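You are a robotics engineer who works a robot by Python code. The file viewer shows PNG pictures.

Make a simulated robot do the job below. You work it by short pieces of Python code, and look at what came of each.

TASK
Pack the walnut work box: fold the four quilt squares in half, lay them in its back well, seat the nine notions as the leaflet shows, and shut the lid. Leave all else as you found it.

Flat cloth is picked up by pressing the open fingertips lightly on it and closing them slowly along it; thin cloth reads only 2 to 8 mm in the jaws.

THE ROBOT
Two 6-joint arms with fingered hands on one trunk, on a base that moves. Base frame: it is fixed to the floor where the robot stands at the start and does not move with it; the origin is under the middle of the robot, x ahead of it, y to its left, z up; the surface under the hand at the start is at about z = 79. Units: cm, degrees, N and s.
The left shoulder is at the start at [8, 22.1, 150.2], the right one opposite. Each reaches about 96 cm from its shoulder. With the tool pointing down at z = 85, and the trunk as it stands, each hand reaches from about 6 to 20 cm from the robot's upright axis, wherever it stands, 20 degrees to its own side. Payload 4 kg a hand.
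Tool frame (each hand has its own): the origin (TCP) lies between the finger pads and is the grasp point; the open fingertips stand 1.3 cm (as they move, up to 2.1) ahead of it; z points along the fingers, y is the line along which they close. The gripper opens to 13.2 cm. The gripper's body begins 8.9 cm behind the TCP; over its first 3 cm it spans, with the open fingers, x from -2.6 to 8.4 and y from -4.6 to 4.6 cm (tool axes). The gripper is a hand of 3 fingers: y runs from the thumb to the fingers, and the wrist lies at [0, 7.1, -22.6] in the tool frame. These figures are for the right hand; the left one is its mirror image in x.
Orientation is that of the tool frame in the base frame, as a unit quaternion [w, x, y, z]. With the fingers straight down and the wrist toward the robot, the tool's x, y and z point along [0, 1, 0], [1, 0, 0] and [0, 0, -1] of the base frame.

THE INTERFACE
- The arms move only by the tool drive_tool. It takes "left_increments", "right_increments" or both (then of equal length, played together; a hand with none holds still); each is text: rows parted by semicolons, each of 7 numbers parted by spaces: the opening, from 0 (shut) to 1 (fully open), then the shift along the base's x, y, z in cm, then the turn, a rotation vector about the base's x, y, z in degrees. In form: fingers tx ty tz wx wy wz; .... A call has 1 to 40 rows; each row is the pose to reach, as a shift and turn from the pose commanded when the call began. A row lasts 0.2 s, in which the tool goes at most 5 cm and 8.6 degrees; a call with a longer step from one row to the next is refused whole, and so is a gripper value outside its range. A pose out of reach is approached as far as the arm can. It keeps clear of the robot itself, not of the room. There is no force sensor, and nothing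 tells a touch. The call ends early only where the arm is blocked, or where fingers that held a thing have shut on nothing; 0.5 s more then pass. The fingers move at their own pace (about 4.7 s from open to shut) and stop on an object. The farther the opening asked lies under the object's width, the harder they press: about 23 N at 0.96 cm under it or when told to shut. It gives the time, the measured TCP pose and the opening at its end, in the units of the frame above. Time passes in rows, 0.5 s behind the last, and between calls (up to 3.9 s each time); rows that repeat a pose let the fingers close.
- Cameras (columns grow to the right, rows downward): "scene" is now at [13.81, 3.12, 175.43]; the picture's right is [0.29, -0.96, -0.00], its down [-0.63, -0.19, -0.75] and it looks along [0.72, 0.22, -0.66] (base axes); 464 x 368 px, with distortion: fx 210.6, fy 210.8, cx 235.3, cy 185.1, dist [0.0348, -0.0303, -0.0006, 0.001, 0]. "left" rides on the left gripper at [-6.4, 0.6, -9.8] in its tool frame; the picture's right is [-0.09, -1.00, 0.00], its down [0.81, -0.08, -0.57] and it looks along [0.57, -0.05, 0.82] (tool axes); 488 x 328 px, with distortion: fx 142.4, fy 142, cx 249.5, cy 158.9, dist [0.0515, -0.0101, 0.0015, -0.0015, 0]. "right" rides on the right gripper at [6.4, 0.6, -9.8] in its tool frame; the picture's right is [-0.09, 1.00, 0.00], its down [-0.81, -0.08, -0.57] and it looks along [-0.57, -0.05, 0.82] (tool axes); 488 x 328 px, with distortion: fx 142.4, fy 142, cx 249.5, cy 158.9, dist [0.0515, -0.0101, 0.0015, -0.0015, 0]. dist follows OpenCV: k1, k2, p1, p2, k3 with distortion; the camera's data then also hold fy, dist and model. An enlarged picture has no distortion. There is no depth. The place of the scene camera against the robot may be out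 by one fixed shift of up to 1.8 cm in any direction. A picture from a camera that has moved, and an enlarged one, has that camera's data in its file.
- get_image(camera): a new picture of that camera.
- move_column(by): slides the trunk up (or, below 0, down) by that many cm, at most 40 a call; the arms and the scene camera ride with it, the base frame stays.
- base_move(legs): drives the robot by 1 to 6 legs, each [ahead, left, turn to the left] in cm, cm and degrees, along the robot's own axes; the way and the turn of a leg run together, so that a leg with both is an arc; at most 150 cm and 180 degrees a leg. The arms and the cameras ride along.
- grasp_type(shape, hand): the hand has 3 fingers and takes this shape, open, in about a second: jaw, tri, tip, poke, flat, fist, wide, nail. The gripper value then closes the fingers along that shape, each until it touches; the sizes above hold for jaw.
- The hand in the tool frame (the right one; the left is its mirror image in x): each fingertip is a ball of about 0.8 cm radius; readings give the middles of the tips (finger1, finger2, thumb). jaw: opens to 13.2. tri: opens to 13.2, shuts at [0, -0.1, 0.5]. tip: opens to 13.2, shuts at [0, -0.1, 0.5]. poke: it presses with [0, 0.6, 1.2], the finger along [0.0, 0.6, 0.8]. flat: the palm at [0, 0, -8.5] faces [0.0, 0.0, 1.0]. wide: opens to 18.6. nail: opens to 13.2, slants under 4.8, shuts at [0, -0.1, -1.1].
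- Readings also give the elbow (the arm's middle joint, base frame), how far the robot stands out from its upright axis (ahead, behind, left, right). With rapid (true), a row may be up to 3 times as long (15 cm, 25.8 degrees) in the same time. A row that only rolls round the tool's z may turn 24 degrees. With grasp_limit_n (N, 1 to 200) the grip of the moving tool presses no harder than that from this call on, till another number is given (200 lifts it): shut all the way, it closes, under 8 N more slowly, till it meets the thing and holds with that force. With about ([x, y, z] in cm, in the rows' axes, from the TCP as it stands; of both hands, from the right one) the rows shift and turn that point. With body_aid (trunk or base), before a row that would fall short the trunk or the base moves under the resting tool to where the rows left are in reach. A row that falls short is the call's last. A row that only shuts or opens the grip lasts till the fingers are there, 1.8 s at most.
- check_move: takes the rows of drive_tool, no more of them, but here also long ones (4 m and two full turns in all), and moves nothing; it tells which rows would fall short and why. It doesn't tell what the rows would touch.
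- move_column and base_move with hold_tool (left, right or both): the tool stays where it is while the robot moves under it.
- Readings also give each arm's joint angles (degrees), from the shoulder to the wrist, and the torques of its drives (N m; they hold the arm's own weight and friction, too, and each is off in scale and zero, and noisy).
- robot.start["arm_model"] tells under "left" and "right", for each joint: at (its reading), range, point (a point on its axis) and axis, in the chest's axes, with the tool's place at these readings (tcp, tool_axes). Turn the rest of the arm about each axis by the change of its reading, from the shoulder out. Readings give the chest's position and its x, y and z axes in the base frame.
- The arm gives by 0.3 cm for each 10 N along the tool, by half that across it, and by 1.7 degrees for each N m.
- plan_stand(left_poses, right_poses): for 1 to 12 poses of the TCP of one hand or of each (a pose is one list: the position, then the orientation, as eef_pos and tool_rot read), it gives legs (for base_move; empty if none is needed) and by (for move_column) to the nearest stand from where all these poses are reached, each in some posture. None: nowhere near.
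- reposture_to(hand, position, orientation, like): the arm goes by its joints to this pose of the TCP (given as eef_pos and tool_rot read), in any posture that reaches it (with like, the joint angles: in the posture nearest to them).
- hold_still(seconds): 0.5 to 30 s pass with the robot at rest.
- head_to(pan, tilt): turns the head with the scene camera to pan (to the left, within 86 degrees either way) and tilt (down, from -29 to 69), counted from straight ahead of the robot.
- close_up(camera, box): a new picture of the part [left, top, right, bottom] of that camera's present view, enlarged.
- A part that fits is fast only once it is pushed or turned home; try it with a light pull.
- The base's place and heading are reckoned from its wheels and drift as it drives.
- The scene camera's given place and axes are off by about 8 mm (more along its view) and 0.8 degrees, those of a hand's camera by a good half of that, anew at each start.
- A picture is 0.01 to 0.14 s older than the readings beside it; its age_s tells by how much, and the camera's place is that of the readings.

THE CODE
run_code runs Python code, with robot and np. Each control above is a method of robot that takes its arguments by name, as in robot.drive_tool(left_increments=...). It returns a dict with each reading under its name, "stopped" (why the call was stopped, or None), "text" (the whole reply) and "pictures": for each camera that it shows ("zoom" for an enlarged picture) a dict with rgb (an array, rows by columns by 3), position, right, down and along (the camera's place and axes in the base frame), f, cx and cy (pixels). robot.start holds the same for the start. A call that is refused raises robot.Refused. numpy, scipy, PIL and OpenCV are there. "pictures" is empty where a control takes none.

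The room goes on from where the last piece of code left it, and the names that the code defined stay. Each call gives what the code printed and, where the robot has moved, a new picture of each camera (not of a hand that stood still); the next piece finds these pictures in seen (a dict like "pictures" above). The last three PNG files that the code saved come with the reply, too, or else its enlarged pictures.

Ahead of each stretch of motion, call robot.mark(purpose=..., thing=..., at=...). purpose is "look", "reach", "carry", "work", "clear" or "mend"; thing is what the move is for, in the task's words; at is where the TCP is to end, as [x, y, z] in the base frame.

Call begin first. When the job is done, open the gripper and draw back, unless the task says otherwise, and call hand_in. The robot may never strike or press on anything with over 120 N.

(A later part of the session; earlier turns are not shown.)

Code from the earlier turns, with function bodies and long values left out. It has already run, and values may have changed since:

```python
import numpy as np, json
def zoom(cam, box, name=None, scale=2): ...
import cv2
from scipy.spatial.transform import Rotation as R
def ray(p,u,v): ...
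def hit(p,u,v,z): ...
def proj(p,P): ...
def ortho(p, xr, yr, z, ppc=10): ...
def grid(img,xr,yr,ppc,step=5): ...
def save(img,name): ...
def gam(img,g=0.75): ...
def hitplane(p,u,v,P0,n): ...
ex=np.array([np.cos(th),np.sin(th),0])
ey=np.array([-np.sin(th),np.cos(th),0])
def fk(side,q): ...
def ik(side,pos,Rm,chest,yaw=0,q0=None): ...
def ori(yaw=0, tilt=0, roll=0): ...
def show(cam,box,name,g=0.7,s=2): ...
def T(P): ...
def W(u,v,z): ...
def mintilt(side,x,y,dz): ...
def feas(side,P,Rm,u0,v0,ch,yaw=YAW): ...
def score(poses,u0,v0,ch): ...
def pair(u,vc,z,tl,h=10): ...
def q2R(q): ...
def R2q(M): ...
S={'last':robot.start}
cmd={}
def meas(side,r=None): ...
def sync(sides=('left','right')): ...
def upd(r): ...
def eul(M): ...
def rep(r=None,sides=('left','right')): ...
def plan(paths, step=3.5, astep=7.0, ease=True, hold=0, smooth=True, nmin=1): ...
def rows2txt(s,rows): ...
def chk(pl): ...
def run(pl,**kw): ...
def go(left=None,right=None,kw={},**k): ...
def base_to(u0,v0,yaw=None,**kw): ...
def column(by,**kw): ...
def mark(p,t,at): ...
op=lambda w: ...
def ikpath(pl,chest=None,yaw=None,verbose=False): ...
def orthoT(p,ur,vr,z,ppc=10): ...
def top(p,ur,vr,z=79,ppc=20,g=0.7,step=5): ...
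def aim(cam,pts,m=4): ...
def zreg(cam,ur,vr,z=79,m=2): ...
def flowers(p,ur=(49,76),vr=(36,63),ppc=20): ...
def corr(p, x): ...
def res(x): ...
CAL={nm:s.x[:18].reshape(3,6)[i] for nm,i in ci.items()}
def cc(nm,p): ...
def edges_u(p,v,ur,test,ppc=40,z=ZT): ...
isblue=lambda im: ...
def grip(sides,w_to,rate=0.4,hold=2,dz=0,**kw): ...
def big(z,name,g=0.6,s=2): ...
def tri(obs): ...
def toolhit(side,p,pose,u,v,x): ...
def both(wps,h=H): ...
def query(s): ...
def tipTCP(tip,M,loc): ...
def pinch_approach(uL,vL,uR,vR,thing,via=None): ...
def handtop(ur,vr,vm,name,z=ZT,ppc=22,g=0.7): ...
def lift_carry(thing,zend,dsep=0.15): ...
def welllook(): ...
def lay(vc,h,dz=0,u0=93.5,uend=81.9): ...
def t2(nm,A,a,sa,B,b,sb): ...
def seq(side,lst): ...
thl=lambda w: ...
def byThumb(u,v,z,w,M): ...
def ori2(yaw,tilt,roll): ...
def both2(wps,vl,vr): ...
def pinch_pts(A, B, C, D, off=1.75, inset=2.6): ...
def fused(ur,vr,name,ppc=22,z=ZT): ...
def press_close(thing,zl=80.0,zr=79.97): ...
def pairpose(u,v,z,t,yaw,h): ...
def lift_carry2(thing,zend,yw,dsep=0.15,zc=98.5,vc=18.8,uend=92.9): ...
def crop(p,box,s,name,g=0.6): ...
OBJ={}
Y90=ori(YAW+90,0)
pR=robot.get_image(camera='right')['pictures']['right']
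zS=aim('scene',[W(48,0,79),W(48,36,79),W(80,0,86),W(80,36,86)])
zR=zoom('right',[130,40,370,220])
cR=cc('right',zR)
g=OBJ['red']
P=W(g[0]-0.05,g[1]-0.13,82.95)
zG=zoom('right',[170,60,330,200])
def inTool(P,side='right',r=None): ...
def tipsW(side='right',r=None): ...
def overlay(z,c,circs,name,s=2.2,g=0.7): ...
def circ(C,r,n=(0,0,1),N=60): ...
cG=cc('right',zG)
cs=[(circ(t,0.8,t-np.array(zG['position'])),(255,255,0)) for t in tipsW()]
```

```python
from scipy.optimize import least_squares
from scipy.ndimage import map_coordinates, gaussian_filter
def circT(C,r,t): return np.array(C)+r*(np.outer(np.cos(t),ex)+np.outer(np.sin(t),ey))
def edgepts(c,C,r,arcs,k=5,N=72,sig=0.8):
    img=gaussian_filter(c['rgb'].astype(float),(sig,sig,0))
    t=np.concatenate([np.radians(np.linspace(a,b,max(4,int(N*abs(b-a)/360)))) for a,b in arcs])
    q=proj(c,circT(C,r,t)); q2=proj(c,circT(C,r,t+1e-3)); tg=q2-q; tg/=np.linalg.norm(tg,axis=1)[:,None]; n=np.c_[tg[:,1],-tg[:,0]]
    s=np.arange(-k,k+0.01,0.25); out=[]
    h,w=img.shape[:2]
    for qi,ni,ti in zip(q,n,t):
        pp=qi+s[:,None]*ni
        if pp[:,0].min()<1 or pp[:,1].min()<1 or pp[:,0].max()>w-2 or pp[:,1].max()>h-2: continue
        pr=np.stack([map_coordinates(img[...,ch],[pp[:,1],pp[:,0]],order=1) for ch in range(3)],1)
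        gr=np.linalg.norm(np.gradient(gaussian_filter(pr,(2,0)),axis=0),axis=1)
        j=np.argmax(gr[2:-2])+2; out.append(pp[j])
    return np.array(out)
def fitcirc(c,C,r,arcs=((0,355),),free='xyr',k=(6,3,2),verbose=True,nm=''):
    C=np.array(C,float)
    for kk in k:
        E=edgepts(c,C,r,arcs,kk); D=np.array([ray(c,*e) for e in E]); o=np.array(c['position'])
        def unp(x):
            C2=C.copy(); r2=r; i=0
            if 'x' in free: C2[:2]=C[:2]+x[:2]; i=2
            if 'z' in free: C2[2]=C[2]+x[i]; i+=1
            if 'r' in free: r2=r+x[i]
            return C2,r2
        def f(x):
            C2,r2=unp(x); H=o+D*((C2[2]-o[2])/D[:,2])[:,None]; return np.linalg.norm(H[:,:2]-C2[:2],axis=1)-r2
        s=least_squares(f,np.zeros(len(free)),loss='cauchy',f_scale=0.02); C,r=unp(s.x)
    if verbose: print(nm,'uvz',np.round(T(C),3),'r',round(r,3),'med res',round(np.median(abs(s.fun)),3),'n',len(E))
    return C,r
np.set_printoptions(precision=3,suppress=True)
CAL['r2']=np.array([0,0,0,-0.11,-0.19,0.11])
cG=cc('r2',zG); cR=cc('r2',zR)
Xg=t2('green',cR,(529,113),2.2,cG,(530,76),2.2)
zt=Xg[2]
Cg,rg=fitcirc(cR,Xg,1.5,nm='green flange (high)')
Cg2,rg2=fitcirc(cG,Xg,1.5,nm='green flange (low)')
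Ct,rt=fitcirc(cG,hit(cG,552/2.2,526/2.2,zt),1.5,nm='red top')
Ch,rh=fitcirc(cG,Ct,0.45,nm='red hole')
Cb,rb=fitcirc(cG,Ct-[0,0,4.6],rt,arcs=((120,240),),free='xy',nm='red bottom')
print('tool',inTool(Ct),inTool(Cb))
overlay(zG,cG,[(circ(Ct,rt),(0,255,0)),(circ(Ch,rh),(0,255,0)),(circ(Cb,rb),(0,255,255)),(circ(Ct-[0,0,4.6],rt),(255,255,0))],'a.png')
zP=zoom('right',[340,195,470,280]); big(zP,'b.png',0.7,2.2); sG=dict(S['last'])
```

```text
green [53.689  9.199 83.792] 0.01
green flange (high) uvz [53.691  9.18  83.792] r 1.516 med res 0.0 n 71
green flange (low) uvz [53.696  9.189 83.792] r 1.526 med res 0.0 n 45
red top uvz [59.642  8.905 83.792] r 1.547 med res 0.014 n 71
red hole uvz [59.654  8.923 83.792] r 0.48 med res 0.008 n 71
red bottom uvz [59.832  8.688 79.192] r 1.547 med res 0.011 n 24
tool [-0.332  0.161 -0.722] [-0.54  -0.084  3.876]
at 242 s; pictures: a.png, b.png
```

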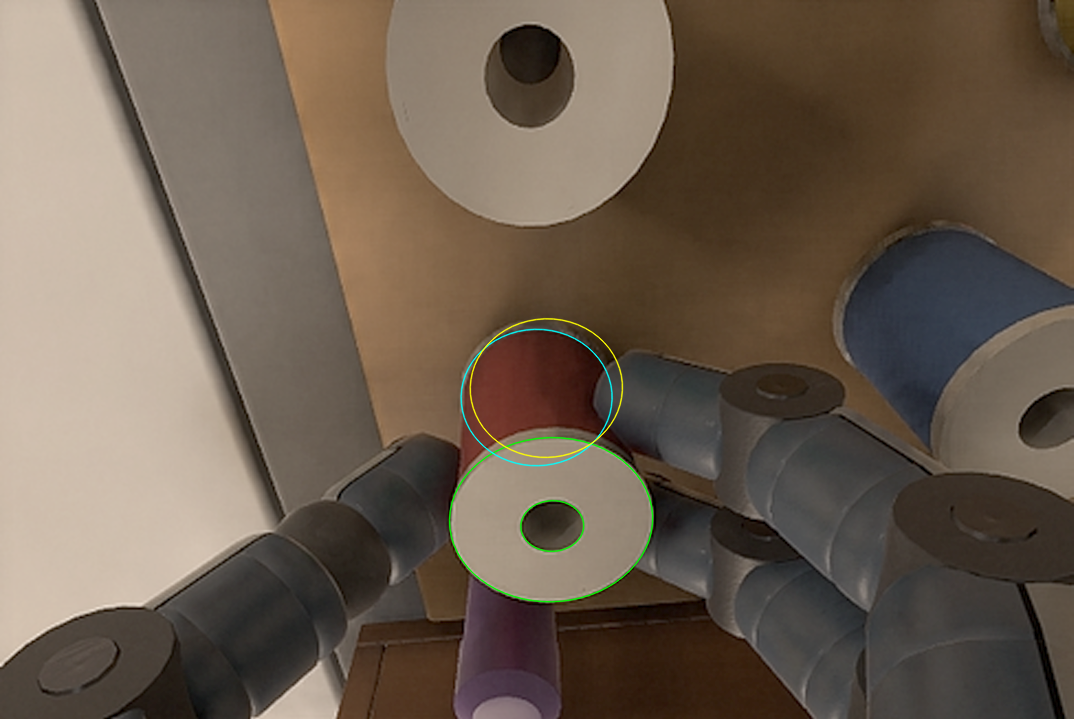

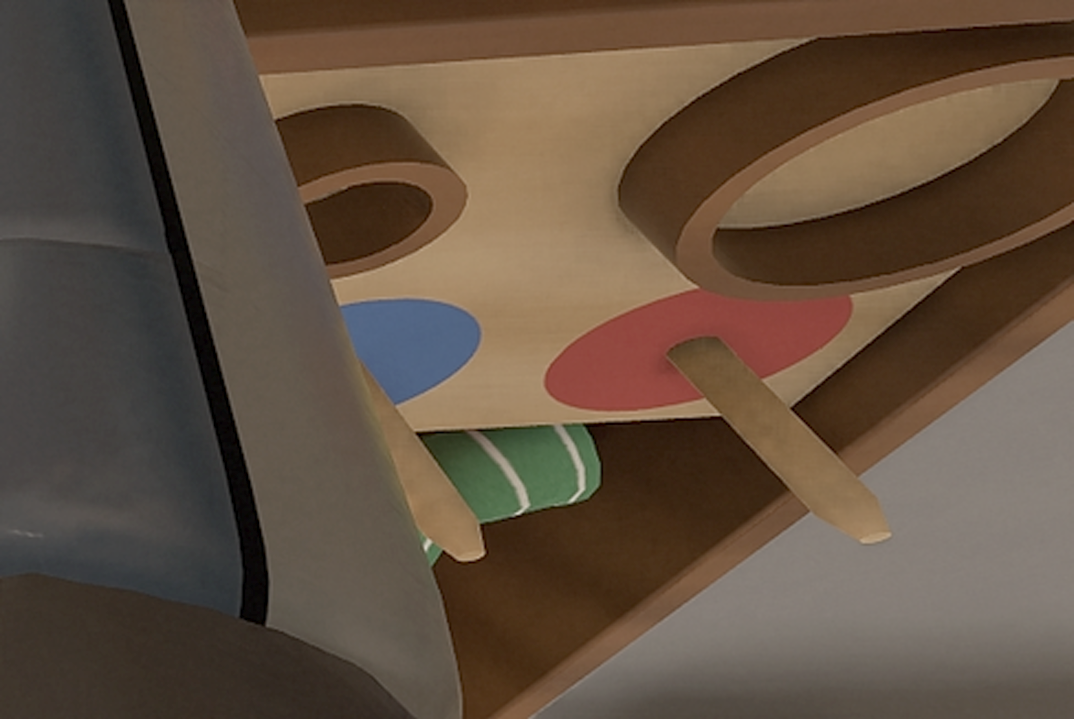

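```python
cP=cc('r2',zP); cS=cc('scene',zS)
Xt=t2('red peg tip',cP,(875,538),2.2,cS,(341,174),2.5)
Xb=t2('red peg base',cP,(696,348),2.2,cS,(336,196),2.5)
for z in (81.6,82.0,82.4):
    print(z,T(hit(cP,696/2.2,348/2.2,z)),T(hit(cS,336/2.5,196/2.5,z)))
for z in (85.0,85.45):
    print(z,T(hit(cP,875/2.2,538/2.2,z)),T(hit(cS,341/2.5,174/2.5,z)))
zP2=zoom('right',[215,175,345,262]); big(zP2,'a.png',0.7,2.2)
```

```text
red peg tip [75.365 30.595 85.185] 0.14
red peg base [75.32  30.556 82.479] 0.17
81.6 [76.944 32.335 81.6  ] [75.799 30.377 81.6  ]
82.0 [76.096 31.521 82.   ] [75.648 30.41  82.   ]
82.4 [75.247 30.707 82.4  ] [75.496 30.442 82.4  ]
85.0 [75.669 31.064 85.   ] [75.553 30.49  85.   ]
85.45 [74.377 29.827 85.45 ] [75.378 30.527 85.45 ]
at 242 s; pictures: a.png
```

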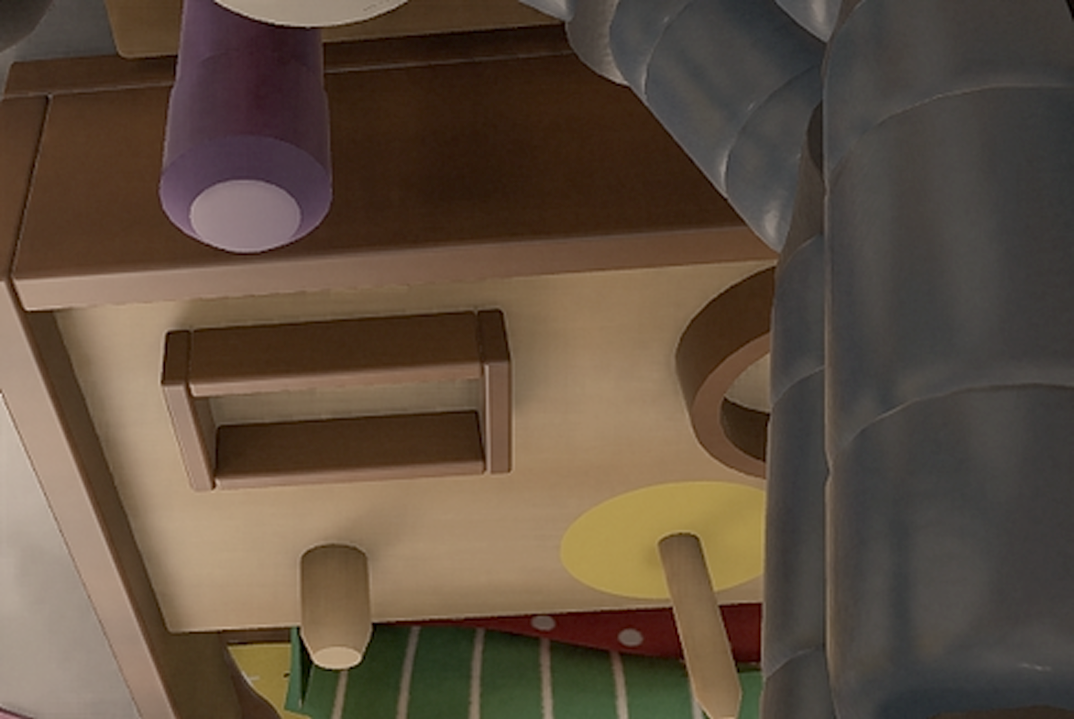

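```python
p0=T(cmd['right'][0])
P=W(75.2,31.1,90.0)
mark('carry','red spool',W(75.3,31.1,86.0))
pl=plan({'right':[(W(p0[0],p0[1],86.0),None,None),(W(p0[0]+0.6,p0[1]+1.0,89.6),None,None),(W(66,19,91.5),None,None),(W(74.3,29.8,91.0),None,None),(P,None,None)]},step=[2,2.5,3.5,3.5,1.5])
print(chk(pl))
run(pl); rep(sides=('right',))
zH=zoom('right',[170,60,330,200]); big(zH,'a.png',0.7,2.2)
zHs=aim('scene',[W(64,20,82),W(64,36,82),W(80,20,90),W(80,36,90)]); big(zHs,'b.png',0.7,2.2)
```

```text
every row is in reach
right fingertips at the last pose, as now bent (base frame): [[71.1, 39.0, 89.6], [73.5, 39.2, 89.7], [72.6, 35.4, 89.9]]
t 245.3 stopped None base [26.77, 39.49, 4.6] chest [27.11, 39.49, 153.6]
right uvz [75.266 31.158 90.07 ] yaw/tilt/roll [94.472  0.357  0.33 ] w 2.43 err [0.061 0.063 0.07 ] q [-31.8, 9.0, 0.0, 79.9, -34.9, -109.1, -63.8] tau [-0.35, 12.09, -0.24, 7.32, -0.39, -0.2, 0.08] tips [[1.2, 1.87, 0.52], [-1.11, 1.79, 0.36], [-0.04, -1.77, 0.37]]
at 245 s; pictures: scene, right, a.png, b.png
```

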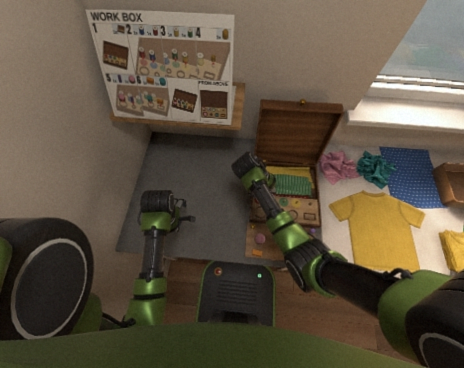

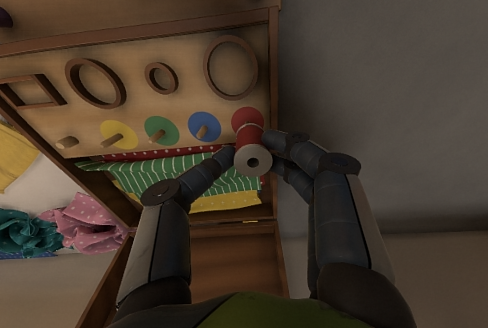

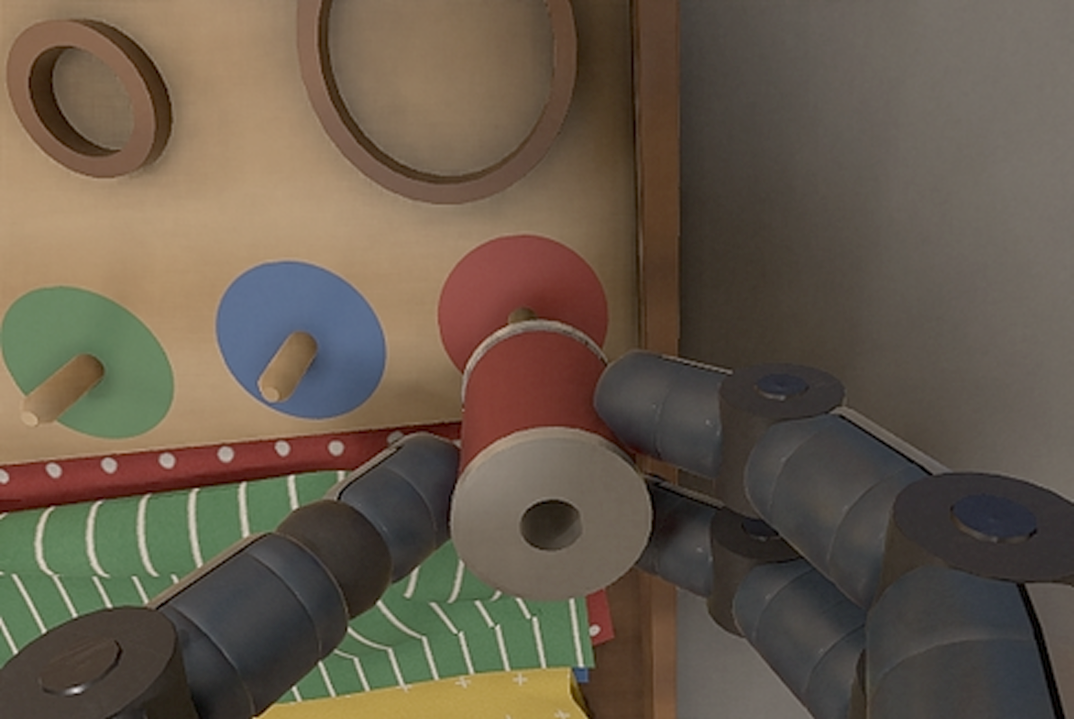

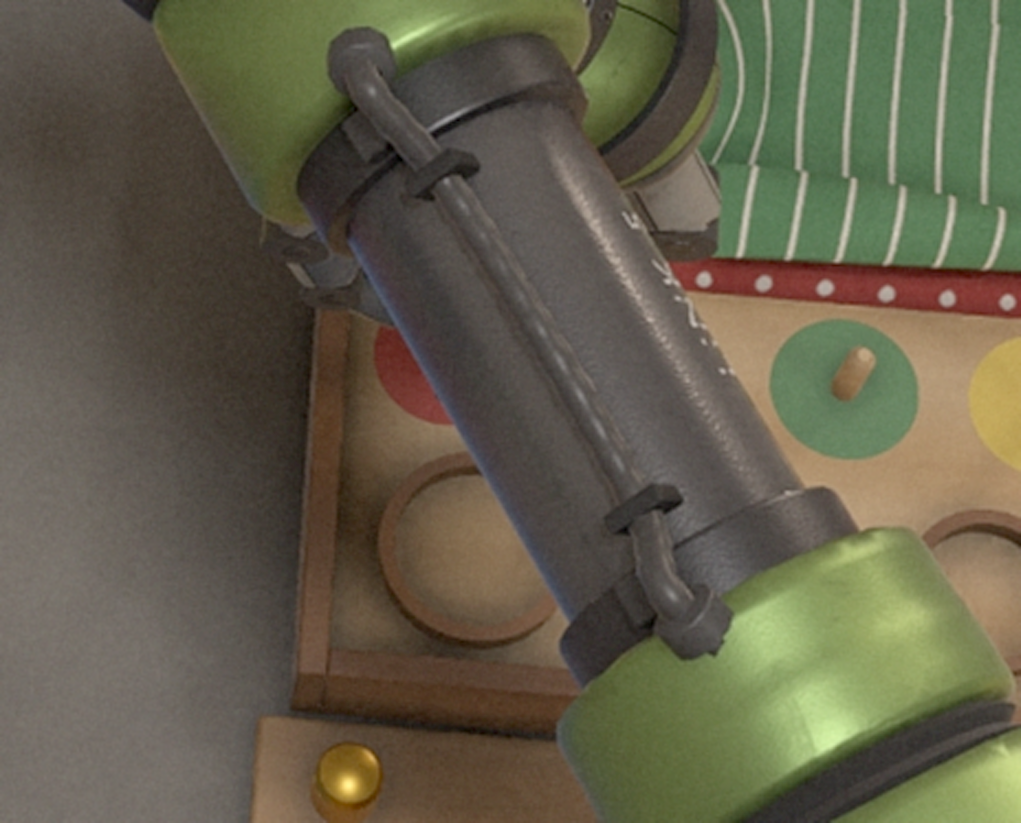

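```python
cH=cc('r2',zH); sH=dict(S['last'])
Xbt=t2('blue peg tip',cH,(271,395),2.2,cP,(468,557),2.2)
# discs: two-view consistency for z
for z in (81.9,82.1,82.3):
    a,_=fitcirc(cH,hit(cH,522/2.2,314/2.2,z),2.0,arcs=((85,275),),nm='red disc H')
    b,_=fitcirc(cP,hit(cP,696/2.2,348/2.2,z),2.0,arcs=((0,355),),k=(12,6,3,2),nm='red disc P')
Cbl,_=fitcirc(cH,hit(cH,301/2.2,340/2.2,82.1),2.0,nm='blue disc')
dz=meas('right')[0][2]-meas('right',sG)[0][2]
Ct,rt=fitcirc(cH,hit(cH,551/2.2,524/2.2,83.79+dz),1.53,nm='red top')
Ch,rh=fitcirc(cH,Ct,0.47,nm='hole')
print(inTool(Ct),inTool(Ch))
zH2=zoom('right',[222,108,282,148]); big(zH2,'a.png',0.7,2.2)
zA=zoom('right',[0,10,290,200]); big(zA,'b.png',0.7,2.4)
```

```text
blue peg tip [75.622 25.273 85.069] 0.04
red disc H uvz [75.723 30.775 81.9  ] r 2.147 med res 0.0 n 38
red disc P uvz [76.267 31.645 81.9  ] r 2.174 med res 0.002 n 71
red disc H uvz [75.649 30.785 82.1  ] r 2.123 med res 0.001 n 38
red disc P uvz [75.843 31.239 82.1  ] r 2.134 med res 0.002 n 71
red disc H uvz [75.57  30.796 82.3  ] r 2.099 med res 0.001 n 38
red disc P uvz [75.42  30.834 82.3  ] r 2.095 med res 0.002 n 71
blue disc uvz [75.688 25.131 82.1  ] r 2.119 med res 0.0 n 71
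red top uvz [75.594 31.289 90.79 ] r 1.562 med res 0.012 n 71
hole uvz [75.622 31.316 90.79 ] r 0.482 med res 0.008 n 71
[-0.323  0.138 -0.721] [-0.351  0.164 -0.721]
at 245 s; pictures: a.png, b.png
```

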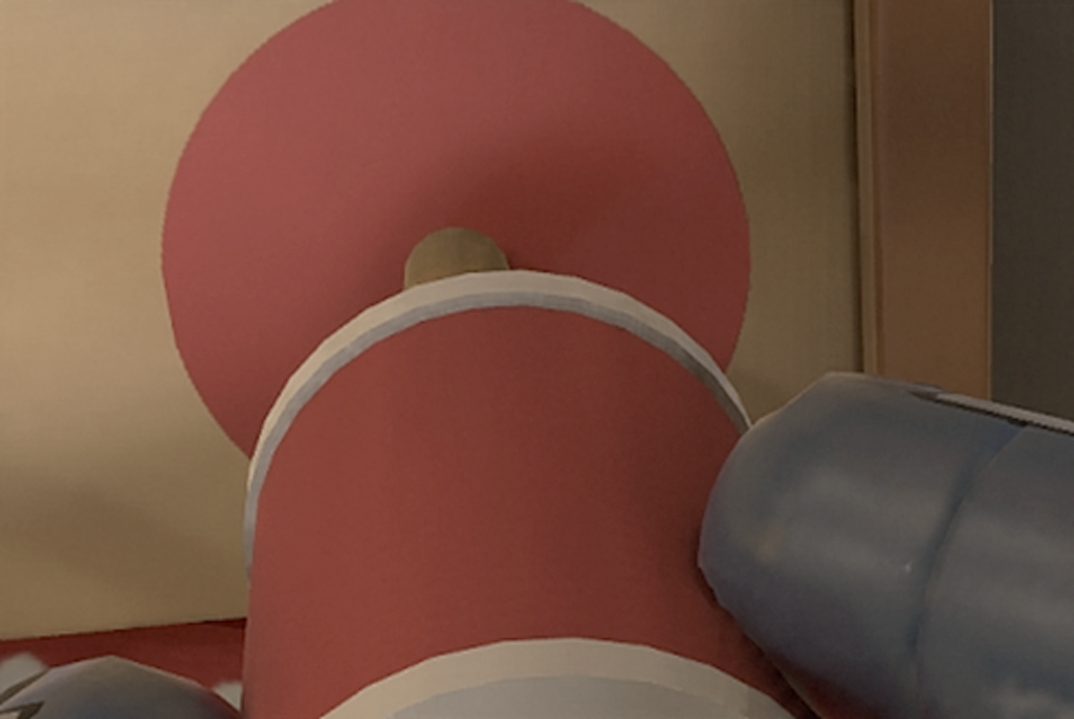

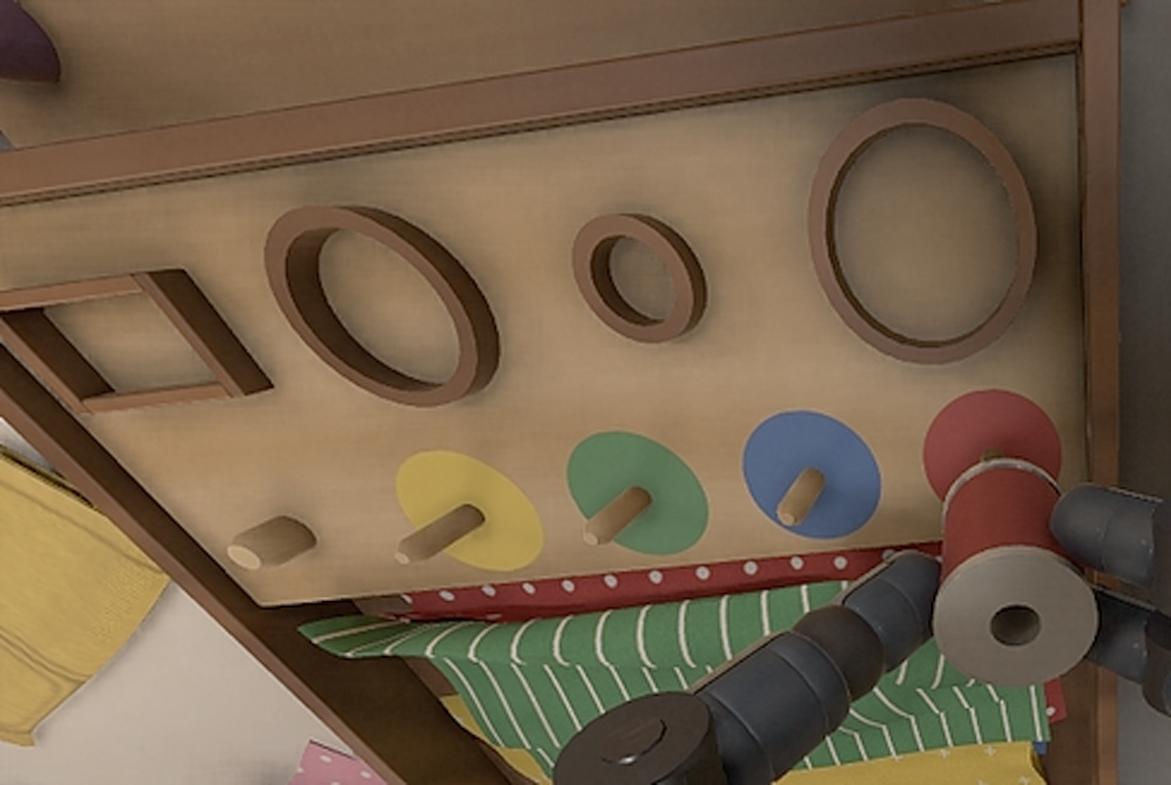

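```python
_,rhg=fitcirc(cG,Cg2,0.47,nm='green hole')
Cbt,rb_=fitcirc(cR,hit(cR,848/2.2,325/2.2,83.79),0.47,nm='blue hole')
Cyt,ry_=fitcirc(cc('r2',pR),hit(cc('r2',pR),953/2.5,118/2.5,83.79),0.47,k=(3,2),nm='yellow hole')
Crt,rr_=fitcirc(cR,hit(cR,564/2.2,386/2.2,83.79),0.47,nm='red hole before')
# manual silhouette points of bottom flanges
def fitpts(c,px,s,C,r,free):
    D=np.array([ray(c,(a+0.5)/s-0.5,(b+0.5)/s-0.5) for a,b in px]); o=np.array(c['position']); C=np.array(C,float)
    def unp(x):
        C2=C.copy(); i=0; r2=r
        if 'x' in free: C2[:2]+=x[:2]; i=2
        if 'z' in free: C2[2]+=x[i]; i+=1
        if 'r' in free: r2=r+x[i]
        return C2,r2
    def f(x):
        C2,r2=unp(x); H=o+D*((C2[2]-o[2])/D[:,2])[:,None]; return np.linalg.norm(H[:,:2]-C2[:2],axis=1)-r2
    s_=least_squares(f,np.zeros(len(free))); C2,r2=unp(s_.x); print(T(C2),round(r2,3),'res',s_.fun); return C2,r2
fitpts(cG,[(835,318),(845,280),(880,240),(935,222),(985,232)],2.2,Cbt-[0,0,4.6],1.52,'z')
fitpts(cR,[(508,310),(525,283),(555,271),(590,282),(606,305)],2.2,Crt-[0,0,4.6],1.52,'z')
cH2=cc('r2',zH2)
px=[(244,520),(252,455),(285,385),(340,328),(400,293),(470,273),(515,270),(590,281),(660,319),(715,371),(748,423)]
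for L in (4.5,4.6,4.7):
    Cb,_=fitpts(cH2,px,2.2,Ch-[0,0,L],1.52,'xy'); print(L,inTool(Cb))
fitpts(cH2,px,2.2,Ch-[0,0,4.6],1.52,'xyz');
```

```text
green hole uvz [53.698  9.188 83.792] r 0.48 med res 0.0 n 71
blue hole uvz [58.482 15.977 83.79 ] r 0.47 med res 0.0 n 71
yellow hole uvz [53.448 18.379 83.79 ] r 0.469 med res 0.001 n 71
red hole before uvz [59.382  9.423 83.79 ] r 0.47 med res 0.0 n 71
[58.482 15.977 79.361] 1.52 res [-0.038  0.005  0.037 -0.01   0.053]
[59.382  9.423 79.361] 1.52 res [ 0.007 -0.004 -0.001  0.007  0.031]
[75.584 31.14  86.29 ] 1.52 res [ 0.012  0.002 -0.007 -0.011 -0.007  0.003  0.008  0.017 -0.006 -0.008  0.005]
4.5 [-0.34  -0.039  3.778]
[75.619 31.135 86.19 ] 1.52 res [ 0.021  0.007 -0.006 -0.012 -0.009 -0.     0.006  0.016 -0.004 -0.004  0.013]
4.6 [-0.376 -0.045  3.878]
[75.655 31.13  86.09 ] 1.52 res [ 0.03   0.012 -0.004 -0.014 -0.012 -0.003  0.003  0.015 -0.003  0.001  0.021]
4.7 [-0.412 -0.051  3.977]
[75.57  31.143 86.332] 1.52 res [ 0.009 -0.    -0.007 -0.01  -0.006  0.004  0.009  0.017 -0.007 -0.01   0.001]
at 245 s; pictures: none, as the robot has not moved
```

```python
LS=4.44; ZI=82.27
def alignpose(B,Tp,target,side='right',r=None,yaw=0):
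    # held part bottom B, top Tp (base frame, as seen now) -> commanded TCP pose that puts B at target, axis upright
    a=(Tp-B)/np.linalg.norm(Tp-B); ax=np.cross(a,[0,0,1.]); s=np.linalg.norm(ax)
    Q=(R.from_euler('z',yaw,degrees=True)*R.from_rotvec(ax/max(s,1e-9)*np.arcsin(s))).as_matrix()
    pm,Mm=meas(side,r); pc,Mc=cmd[side]
    pn=np.array(target)+Q@(pm-B)
    print('lean deg',round(np.degrees(np.arcsin(s)),2))
    return pn+(pc-pm),Q@Mc
Cb,_=fitpts(cH2,px,2.2,Ch-[0,0,LS],1.52,'xy')
SEAT={'red':W(75.58,30.80,ZI)}
Pseat,Mseat=alignpose(Cb,Ch,SEAT['red'])
print(T(Pseat),eul(Mseat))
up_=np.array([0,0,1.])
pl=plan({'right':[(Pseat+up_*3.4,Mseat,None),(Pseat+up_*2.2,None,None),(Pseat+up_*0.1,None,None)]},step=[0.5,0.6,1.0],smooth=False,ease=False)
run(pl); rep(sides=('right',))
zI=zoom('right',[170,60,330,200]); big(zI,'a.png',0.7,2.2)
```

```text
[75.563 31.144 86.35 ] 1.52 res [ 0.007 -0.001 -0.007 -0.01  -0.005  0.004  0.009  0.017 -0.007 -0.011 -0.   ]
lean deg 2.34
[75.168 30.612 85.914] [94.685  2.22  -0.754]
t 247.0 stopped None base [26.77, 39.5, 4.6] chest [27.15, 39.52, 153.6]
right uvz [75.262 30.616 86.12 ] yaw/tilt/roll [94.451  2.255 -1.005] w 2.46 err [0.093 0.012 0.106] q [-30.6, 8.2, 0.0, 74.6, -32.8, -101.5, -60.1] tau [-1.17, 9.06, -0.35, 5.96, -0.29, -0.65, 0.02] tips [[1.1, 1.88, 0.39], [-1.11, 1.79, 0.36], [-0.04, -1.77, 0.37]]
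at 247 s; pictures: scene, right, a.png
```

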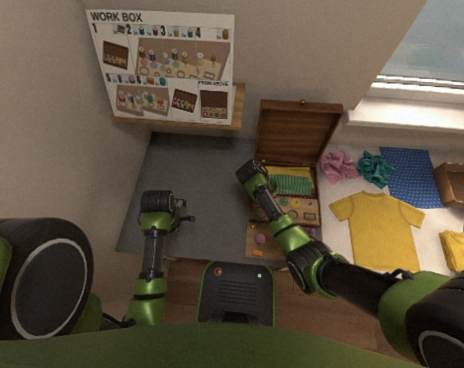

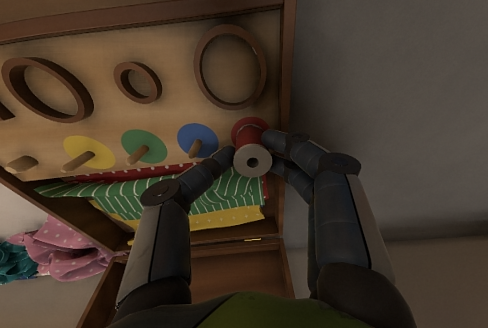

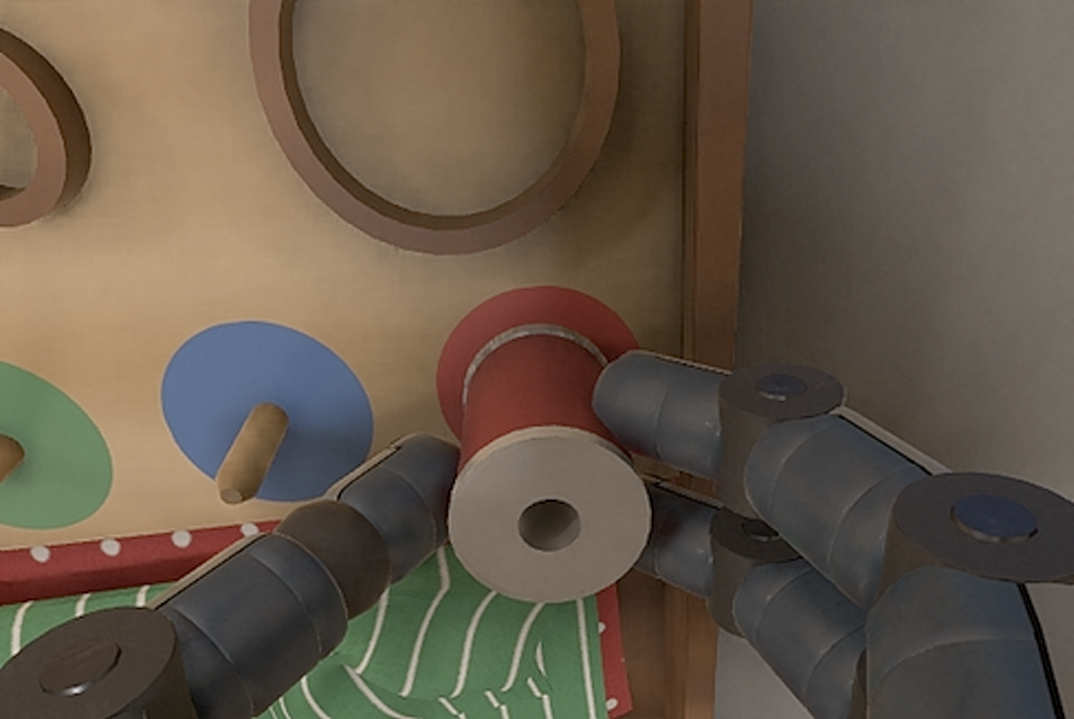

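```python
def topfit(c,guess,r=1.52,rh=0.47,nm=''):
    # hole centre and height from the far half of the top flange
    C,_=fitcirc(c,guess,r,arcs=((-100,100),),free='xyz',k=(8,4,2),verbose=False)
    print(nm,'top',T(C)); return C
p,M=meas('right'); C1=topfit(cc('r2',zI),p+M@np.array([-0.35,0.16,-0.72]),nm='before press')
mark('work','red spool',Pseat)
run(plan({'right':[(Pseat-up_*0.55,None,None)]},step=0.3,ease=False,hold=1)); rep(sides=('right',))
zI2=zoom('right',[170,60,330,200]); big(zI2,'a.png',0.7,2.2)
C2=topfit(cc('r2',zI2),C1,nm='pressed'); print(inTool(C2))
fitcirc(cc('r2',zI2),SEAT['red'],2.1,arcs=((110,250),),free='xyz',nm='disc');
```

```text
before press top [75.528 30.726 86.978]
t 248.1 stopped None base [26.77, 39.49, 4.5] chest [27.08, 39.52, 153.61]
right uvz [75.295 30.654 85.69 ] yaw/tilt/roll [94.451  2.255 -1.005] w 2.5 err [0.123 0.052 0.326] q [-30.6, 8.6, 0.0, 73.4, -32.8, -100.8, -59.6] tau [-0.65, 8.56, -1.41, 3.79, -0.15, -0.4, -0.03] tips [[1.1, 1.88, 0.39], [-1.11, 1.79, 0.36], [-0.04, -1.77, 0.37]]
pressed top [75.567 30.76  86.629]
[-0.288  0.144 -0.93 ]
disc uvz [75.517 30.793 82.431] r 2.1 med res 0.001 n 28
at 248 s; pictures: scene, right, a.png
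```

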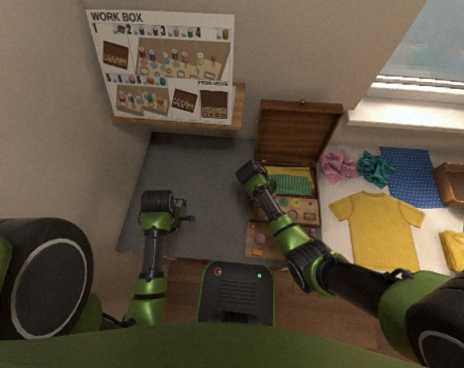

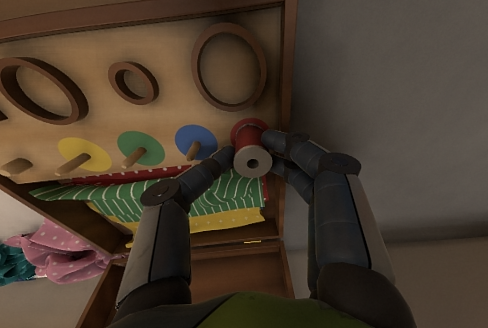

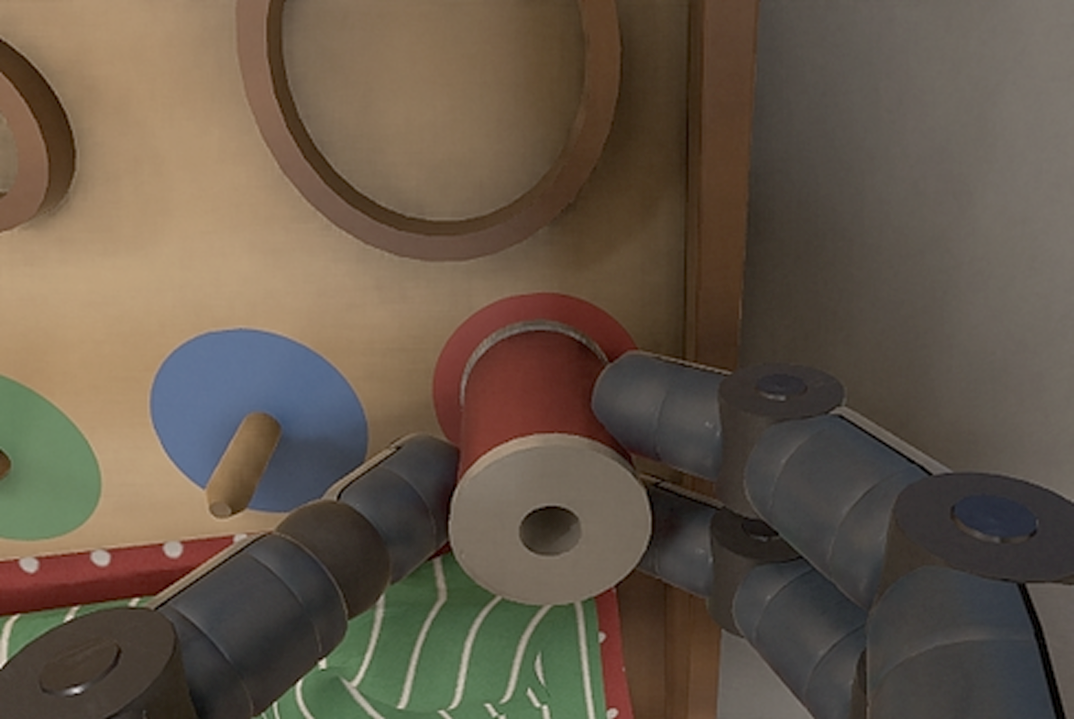

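```python
run(plan({'right':[(Pseat-up_*0.85,None,None)]},step=0.3,ease=False,hold=1)); rep(sides=('right',))
zI3=zoom('right',[170,60,330,200]); C3=topfit(cc('r2',zI3),C2,nm='pressed more'); print(inTool(C3))
fitcirc(cc('r2',zI3),SEAT['red'],2.1,arcs=((110,250),),free='xyz',nm='disc');
run(plan({'right':[(Pseat+up_*0.15,None,None)]},step=0.4,ease=False)); rep(sides=('right',))
zI4=zoom('right',[170,60,330,200]); big(zI4,'a.png',0.7,2.2)
C4=topfit(cc('r2',zI4),C2,nm='pulled'); print(inTool(C4))
fitcirc(cc('r2',zI4),SEAT['red'],2.1,arcs=((110,250),),free='xyz',nm='disc');
```

```text
t 248.6 stopped None base [26.76, 39.49, 4.5] chest [26.98, 39.5, 153.62]
right uvz [75.306 30.663 85.64 ] yaw/tilt/roll [94.448  2.365 -1.124] w 2.5 err [0.133 0.062 0.576] q [-30.6, 8.7, 0.0, 73.1, -32.8, -100.6, -59.5] tau [-0.6, 7.47, -1.2, 2.58, 0.12, 0.24, 0.03] tips [[1.21, 1.76, 0.41], [-1.11, 1.79, 0.36], [-0.04, -1.77, 0.37]]
pressed more top [75.566 30.776 86.628]
[-0.279  0.155 -0.977]
disc uvz [75.532 30.809 82.38 ] r 2.1 med res 0.002 n 28
t 249.6 stopped None base [26.77, 39.5, 4.6] chest [27.17, 39.52, 153.59]
right uvz [75.273 30.635 86.03 ] yaw/tilt/roll [94.568  2.258 -0.893] w 2.46 err [ 0.103  0.032 -0.034] q [-30.6, 8.3, 0.0, 74.4, -32.8, -101.4, -60.0] tau [-0.51, 9.37, -0.84, 7.11, -0.47, -0.88, -0.14] tips [[1.21, 1.76, 0.41], [-1.11, 1.79, 0.36], [-0.04, -1.77, 0.37]]
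pulled top [75.579 30.68  86.852]
[-0.318  0.077 -0.815]
disc uvz [75.527 30.781 82.408] r 2.1 med res 0.0 n 28
at 250 s; pictures: scene, right, a.png
```

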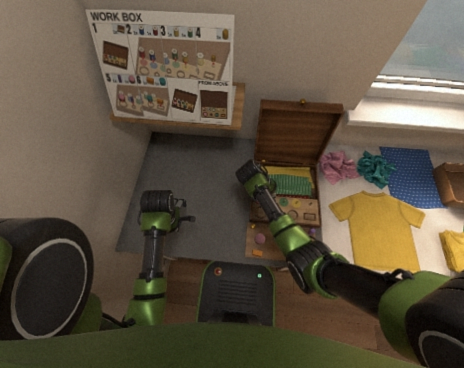

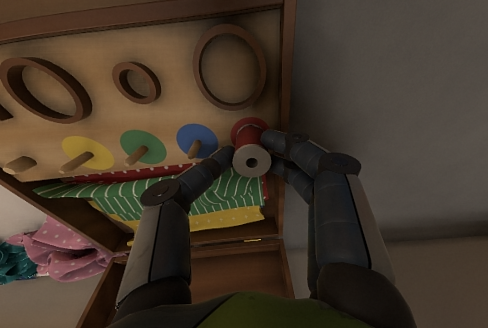

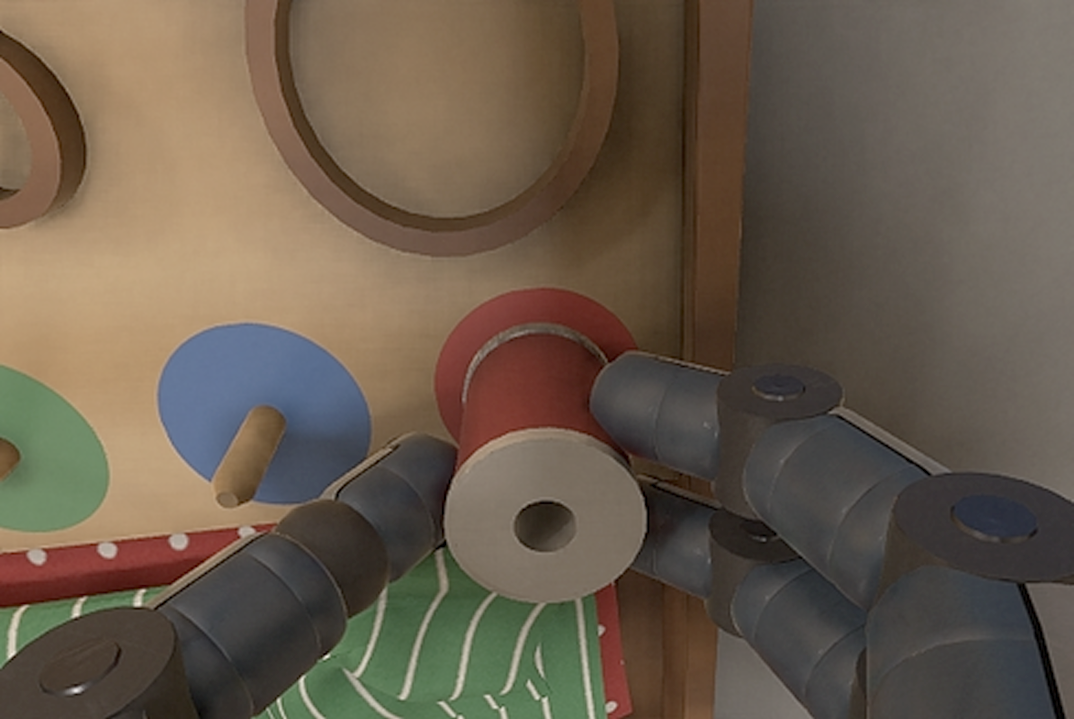

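```python
show('scene',[95,15,170,80],'a.png',0.9,2.2); show('scene',[160,15,240,85],'b.png',0.9,2.2); show('scene',[100,70,240,130],'c.png',0.9,2.6);
```

```text
at 250 s; pictures: a.png, b.png, c.png
```

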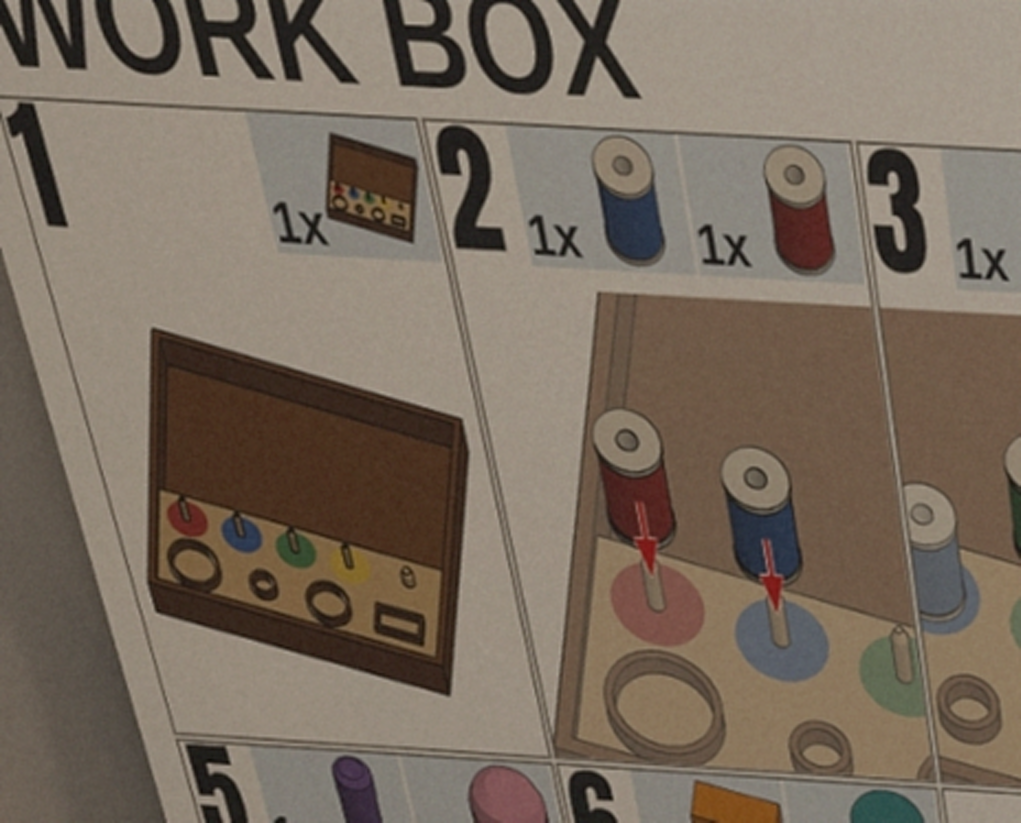

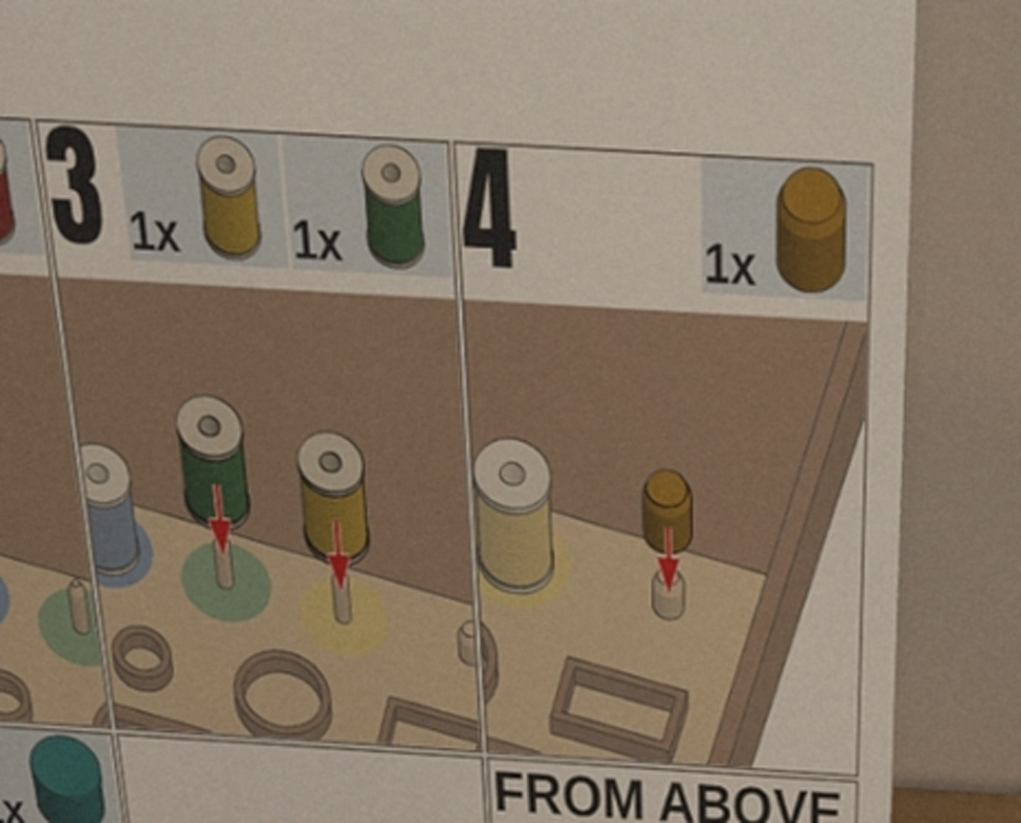

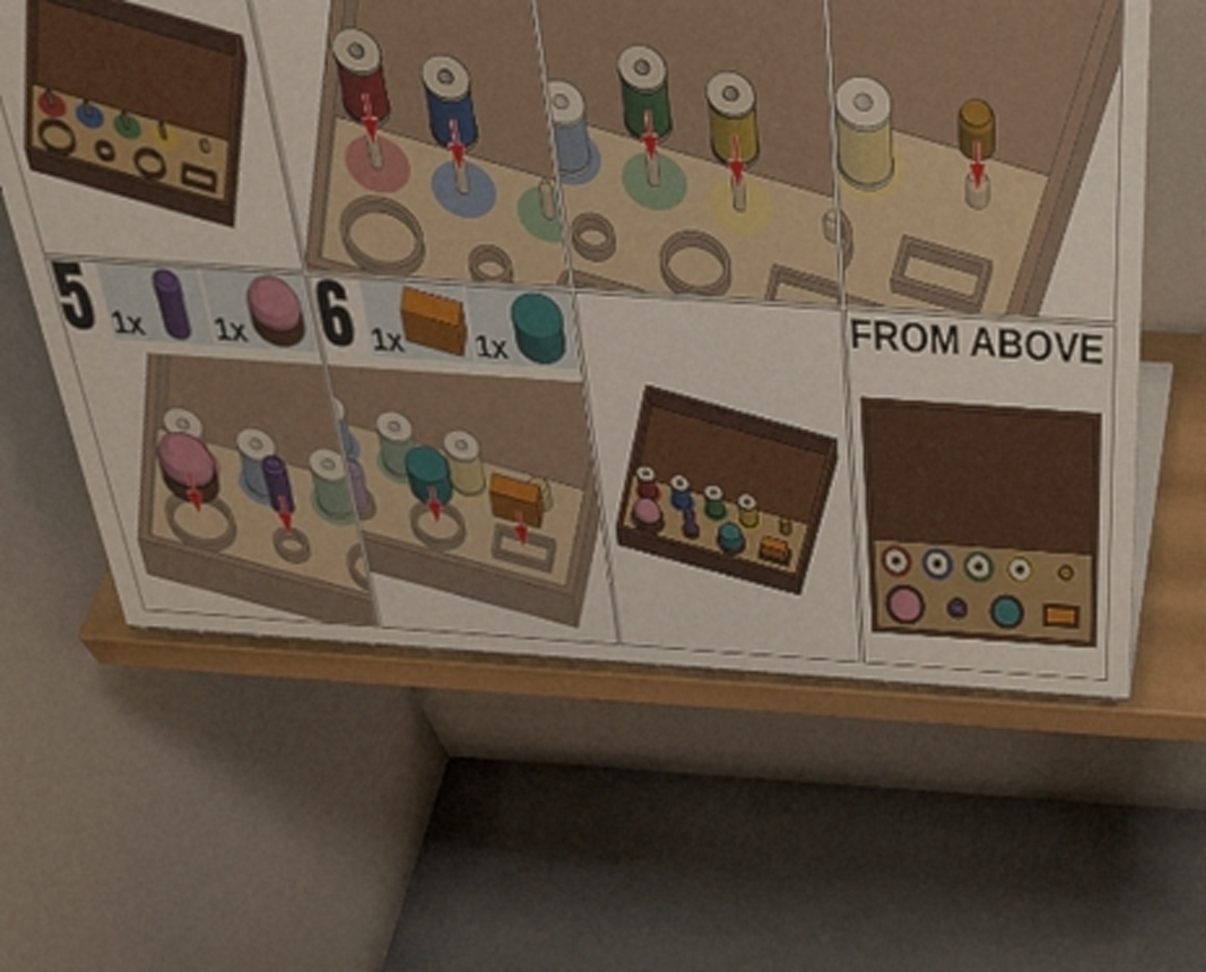

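```python
run(plan({'right':[(Pseat+up_*0.55,None,None)]},step=0.4,ease=False)); rep(sides=('right',))
zI5=zoom('right',[170,60,330,200]); big(zI5,'a.png',0.7,2.2)
C5=topfit(cc('r2',zI5),C4+up_*0.3,nm='pulled'); print(inTool(C5))
fitcirc(cc('r2',zI5),SEAT['red'],2.1,arcs=((110,250),),free='xyz',nm='disc');
for z_ in (zI,zI2,zI3,zI4,zI5): fitcirc(cc('r2',z_),W(75.6,25.15,ZI),2.1,free='xyz',nm='blue disc');
```

```text
t 250.2 stopped None base [26.77, 39.5, 4.6] chest [27.15, 39.52, 153.6]
right uvz [75.232 30.619 86.44 ] yaw/tilt/roll [94.45   2.369 -1.01 ] w 2.46 err [ 0.063  0.012 -0.024] q [-30.6, 8.0, 0.0, 75.5, -32.9, -102.0, -60.4] tau [-0.57, 9.6, -0.98, 6.12, -0.44, -1.07, -0.22] tips [[1.21, 1.76, 0.41], [-1.11, 1.79, 0.36], [-0.04, -1.77, 0.37]]
pulled top [75.521 30.666 87.271]
[-0.303  0.083 -0.823]
disc uvz [75.52  30.788 82.394] r 2.1 med res 0.001 n 28
blue disc uvz [75.608 25.203 82.246] r 2.1 med res 0.002 n 71
blue disc uvz [75.618 25.189 82.263] r 2.1 med res 0.001 n 71
blue disc uvz [75.621 25.204 82.255] r 2.1 med res 0.001 n 71
blue disc uvz [75.621 25.184 82.263] r 2.1 med res 0.001 n 71
blue disc uvz [75.61  25.188 82.253] r 2.1 med res 0.001 n 71
at 250 s; pictures: scene, right, a.png
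```

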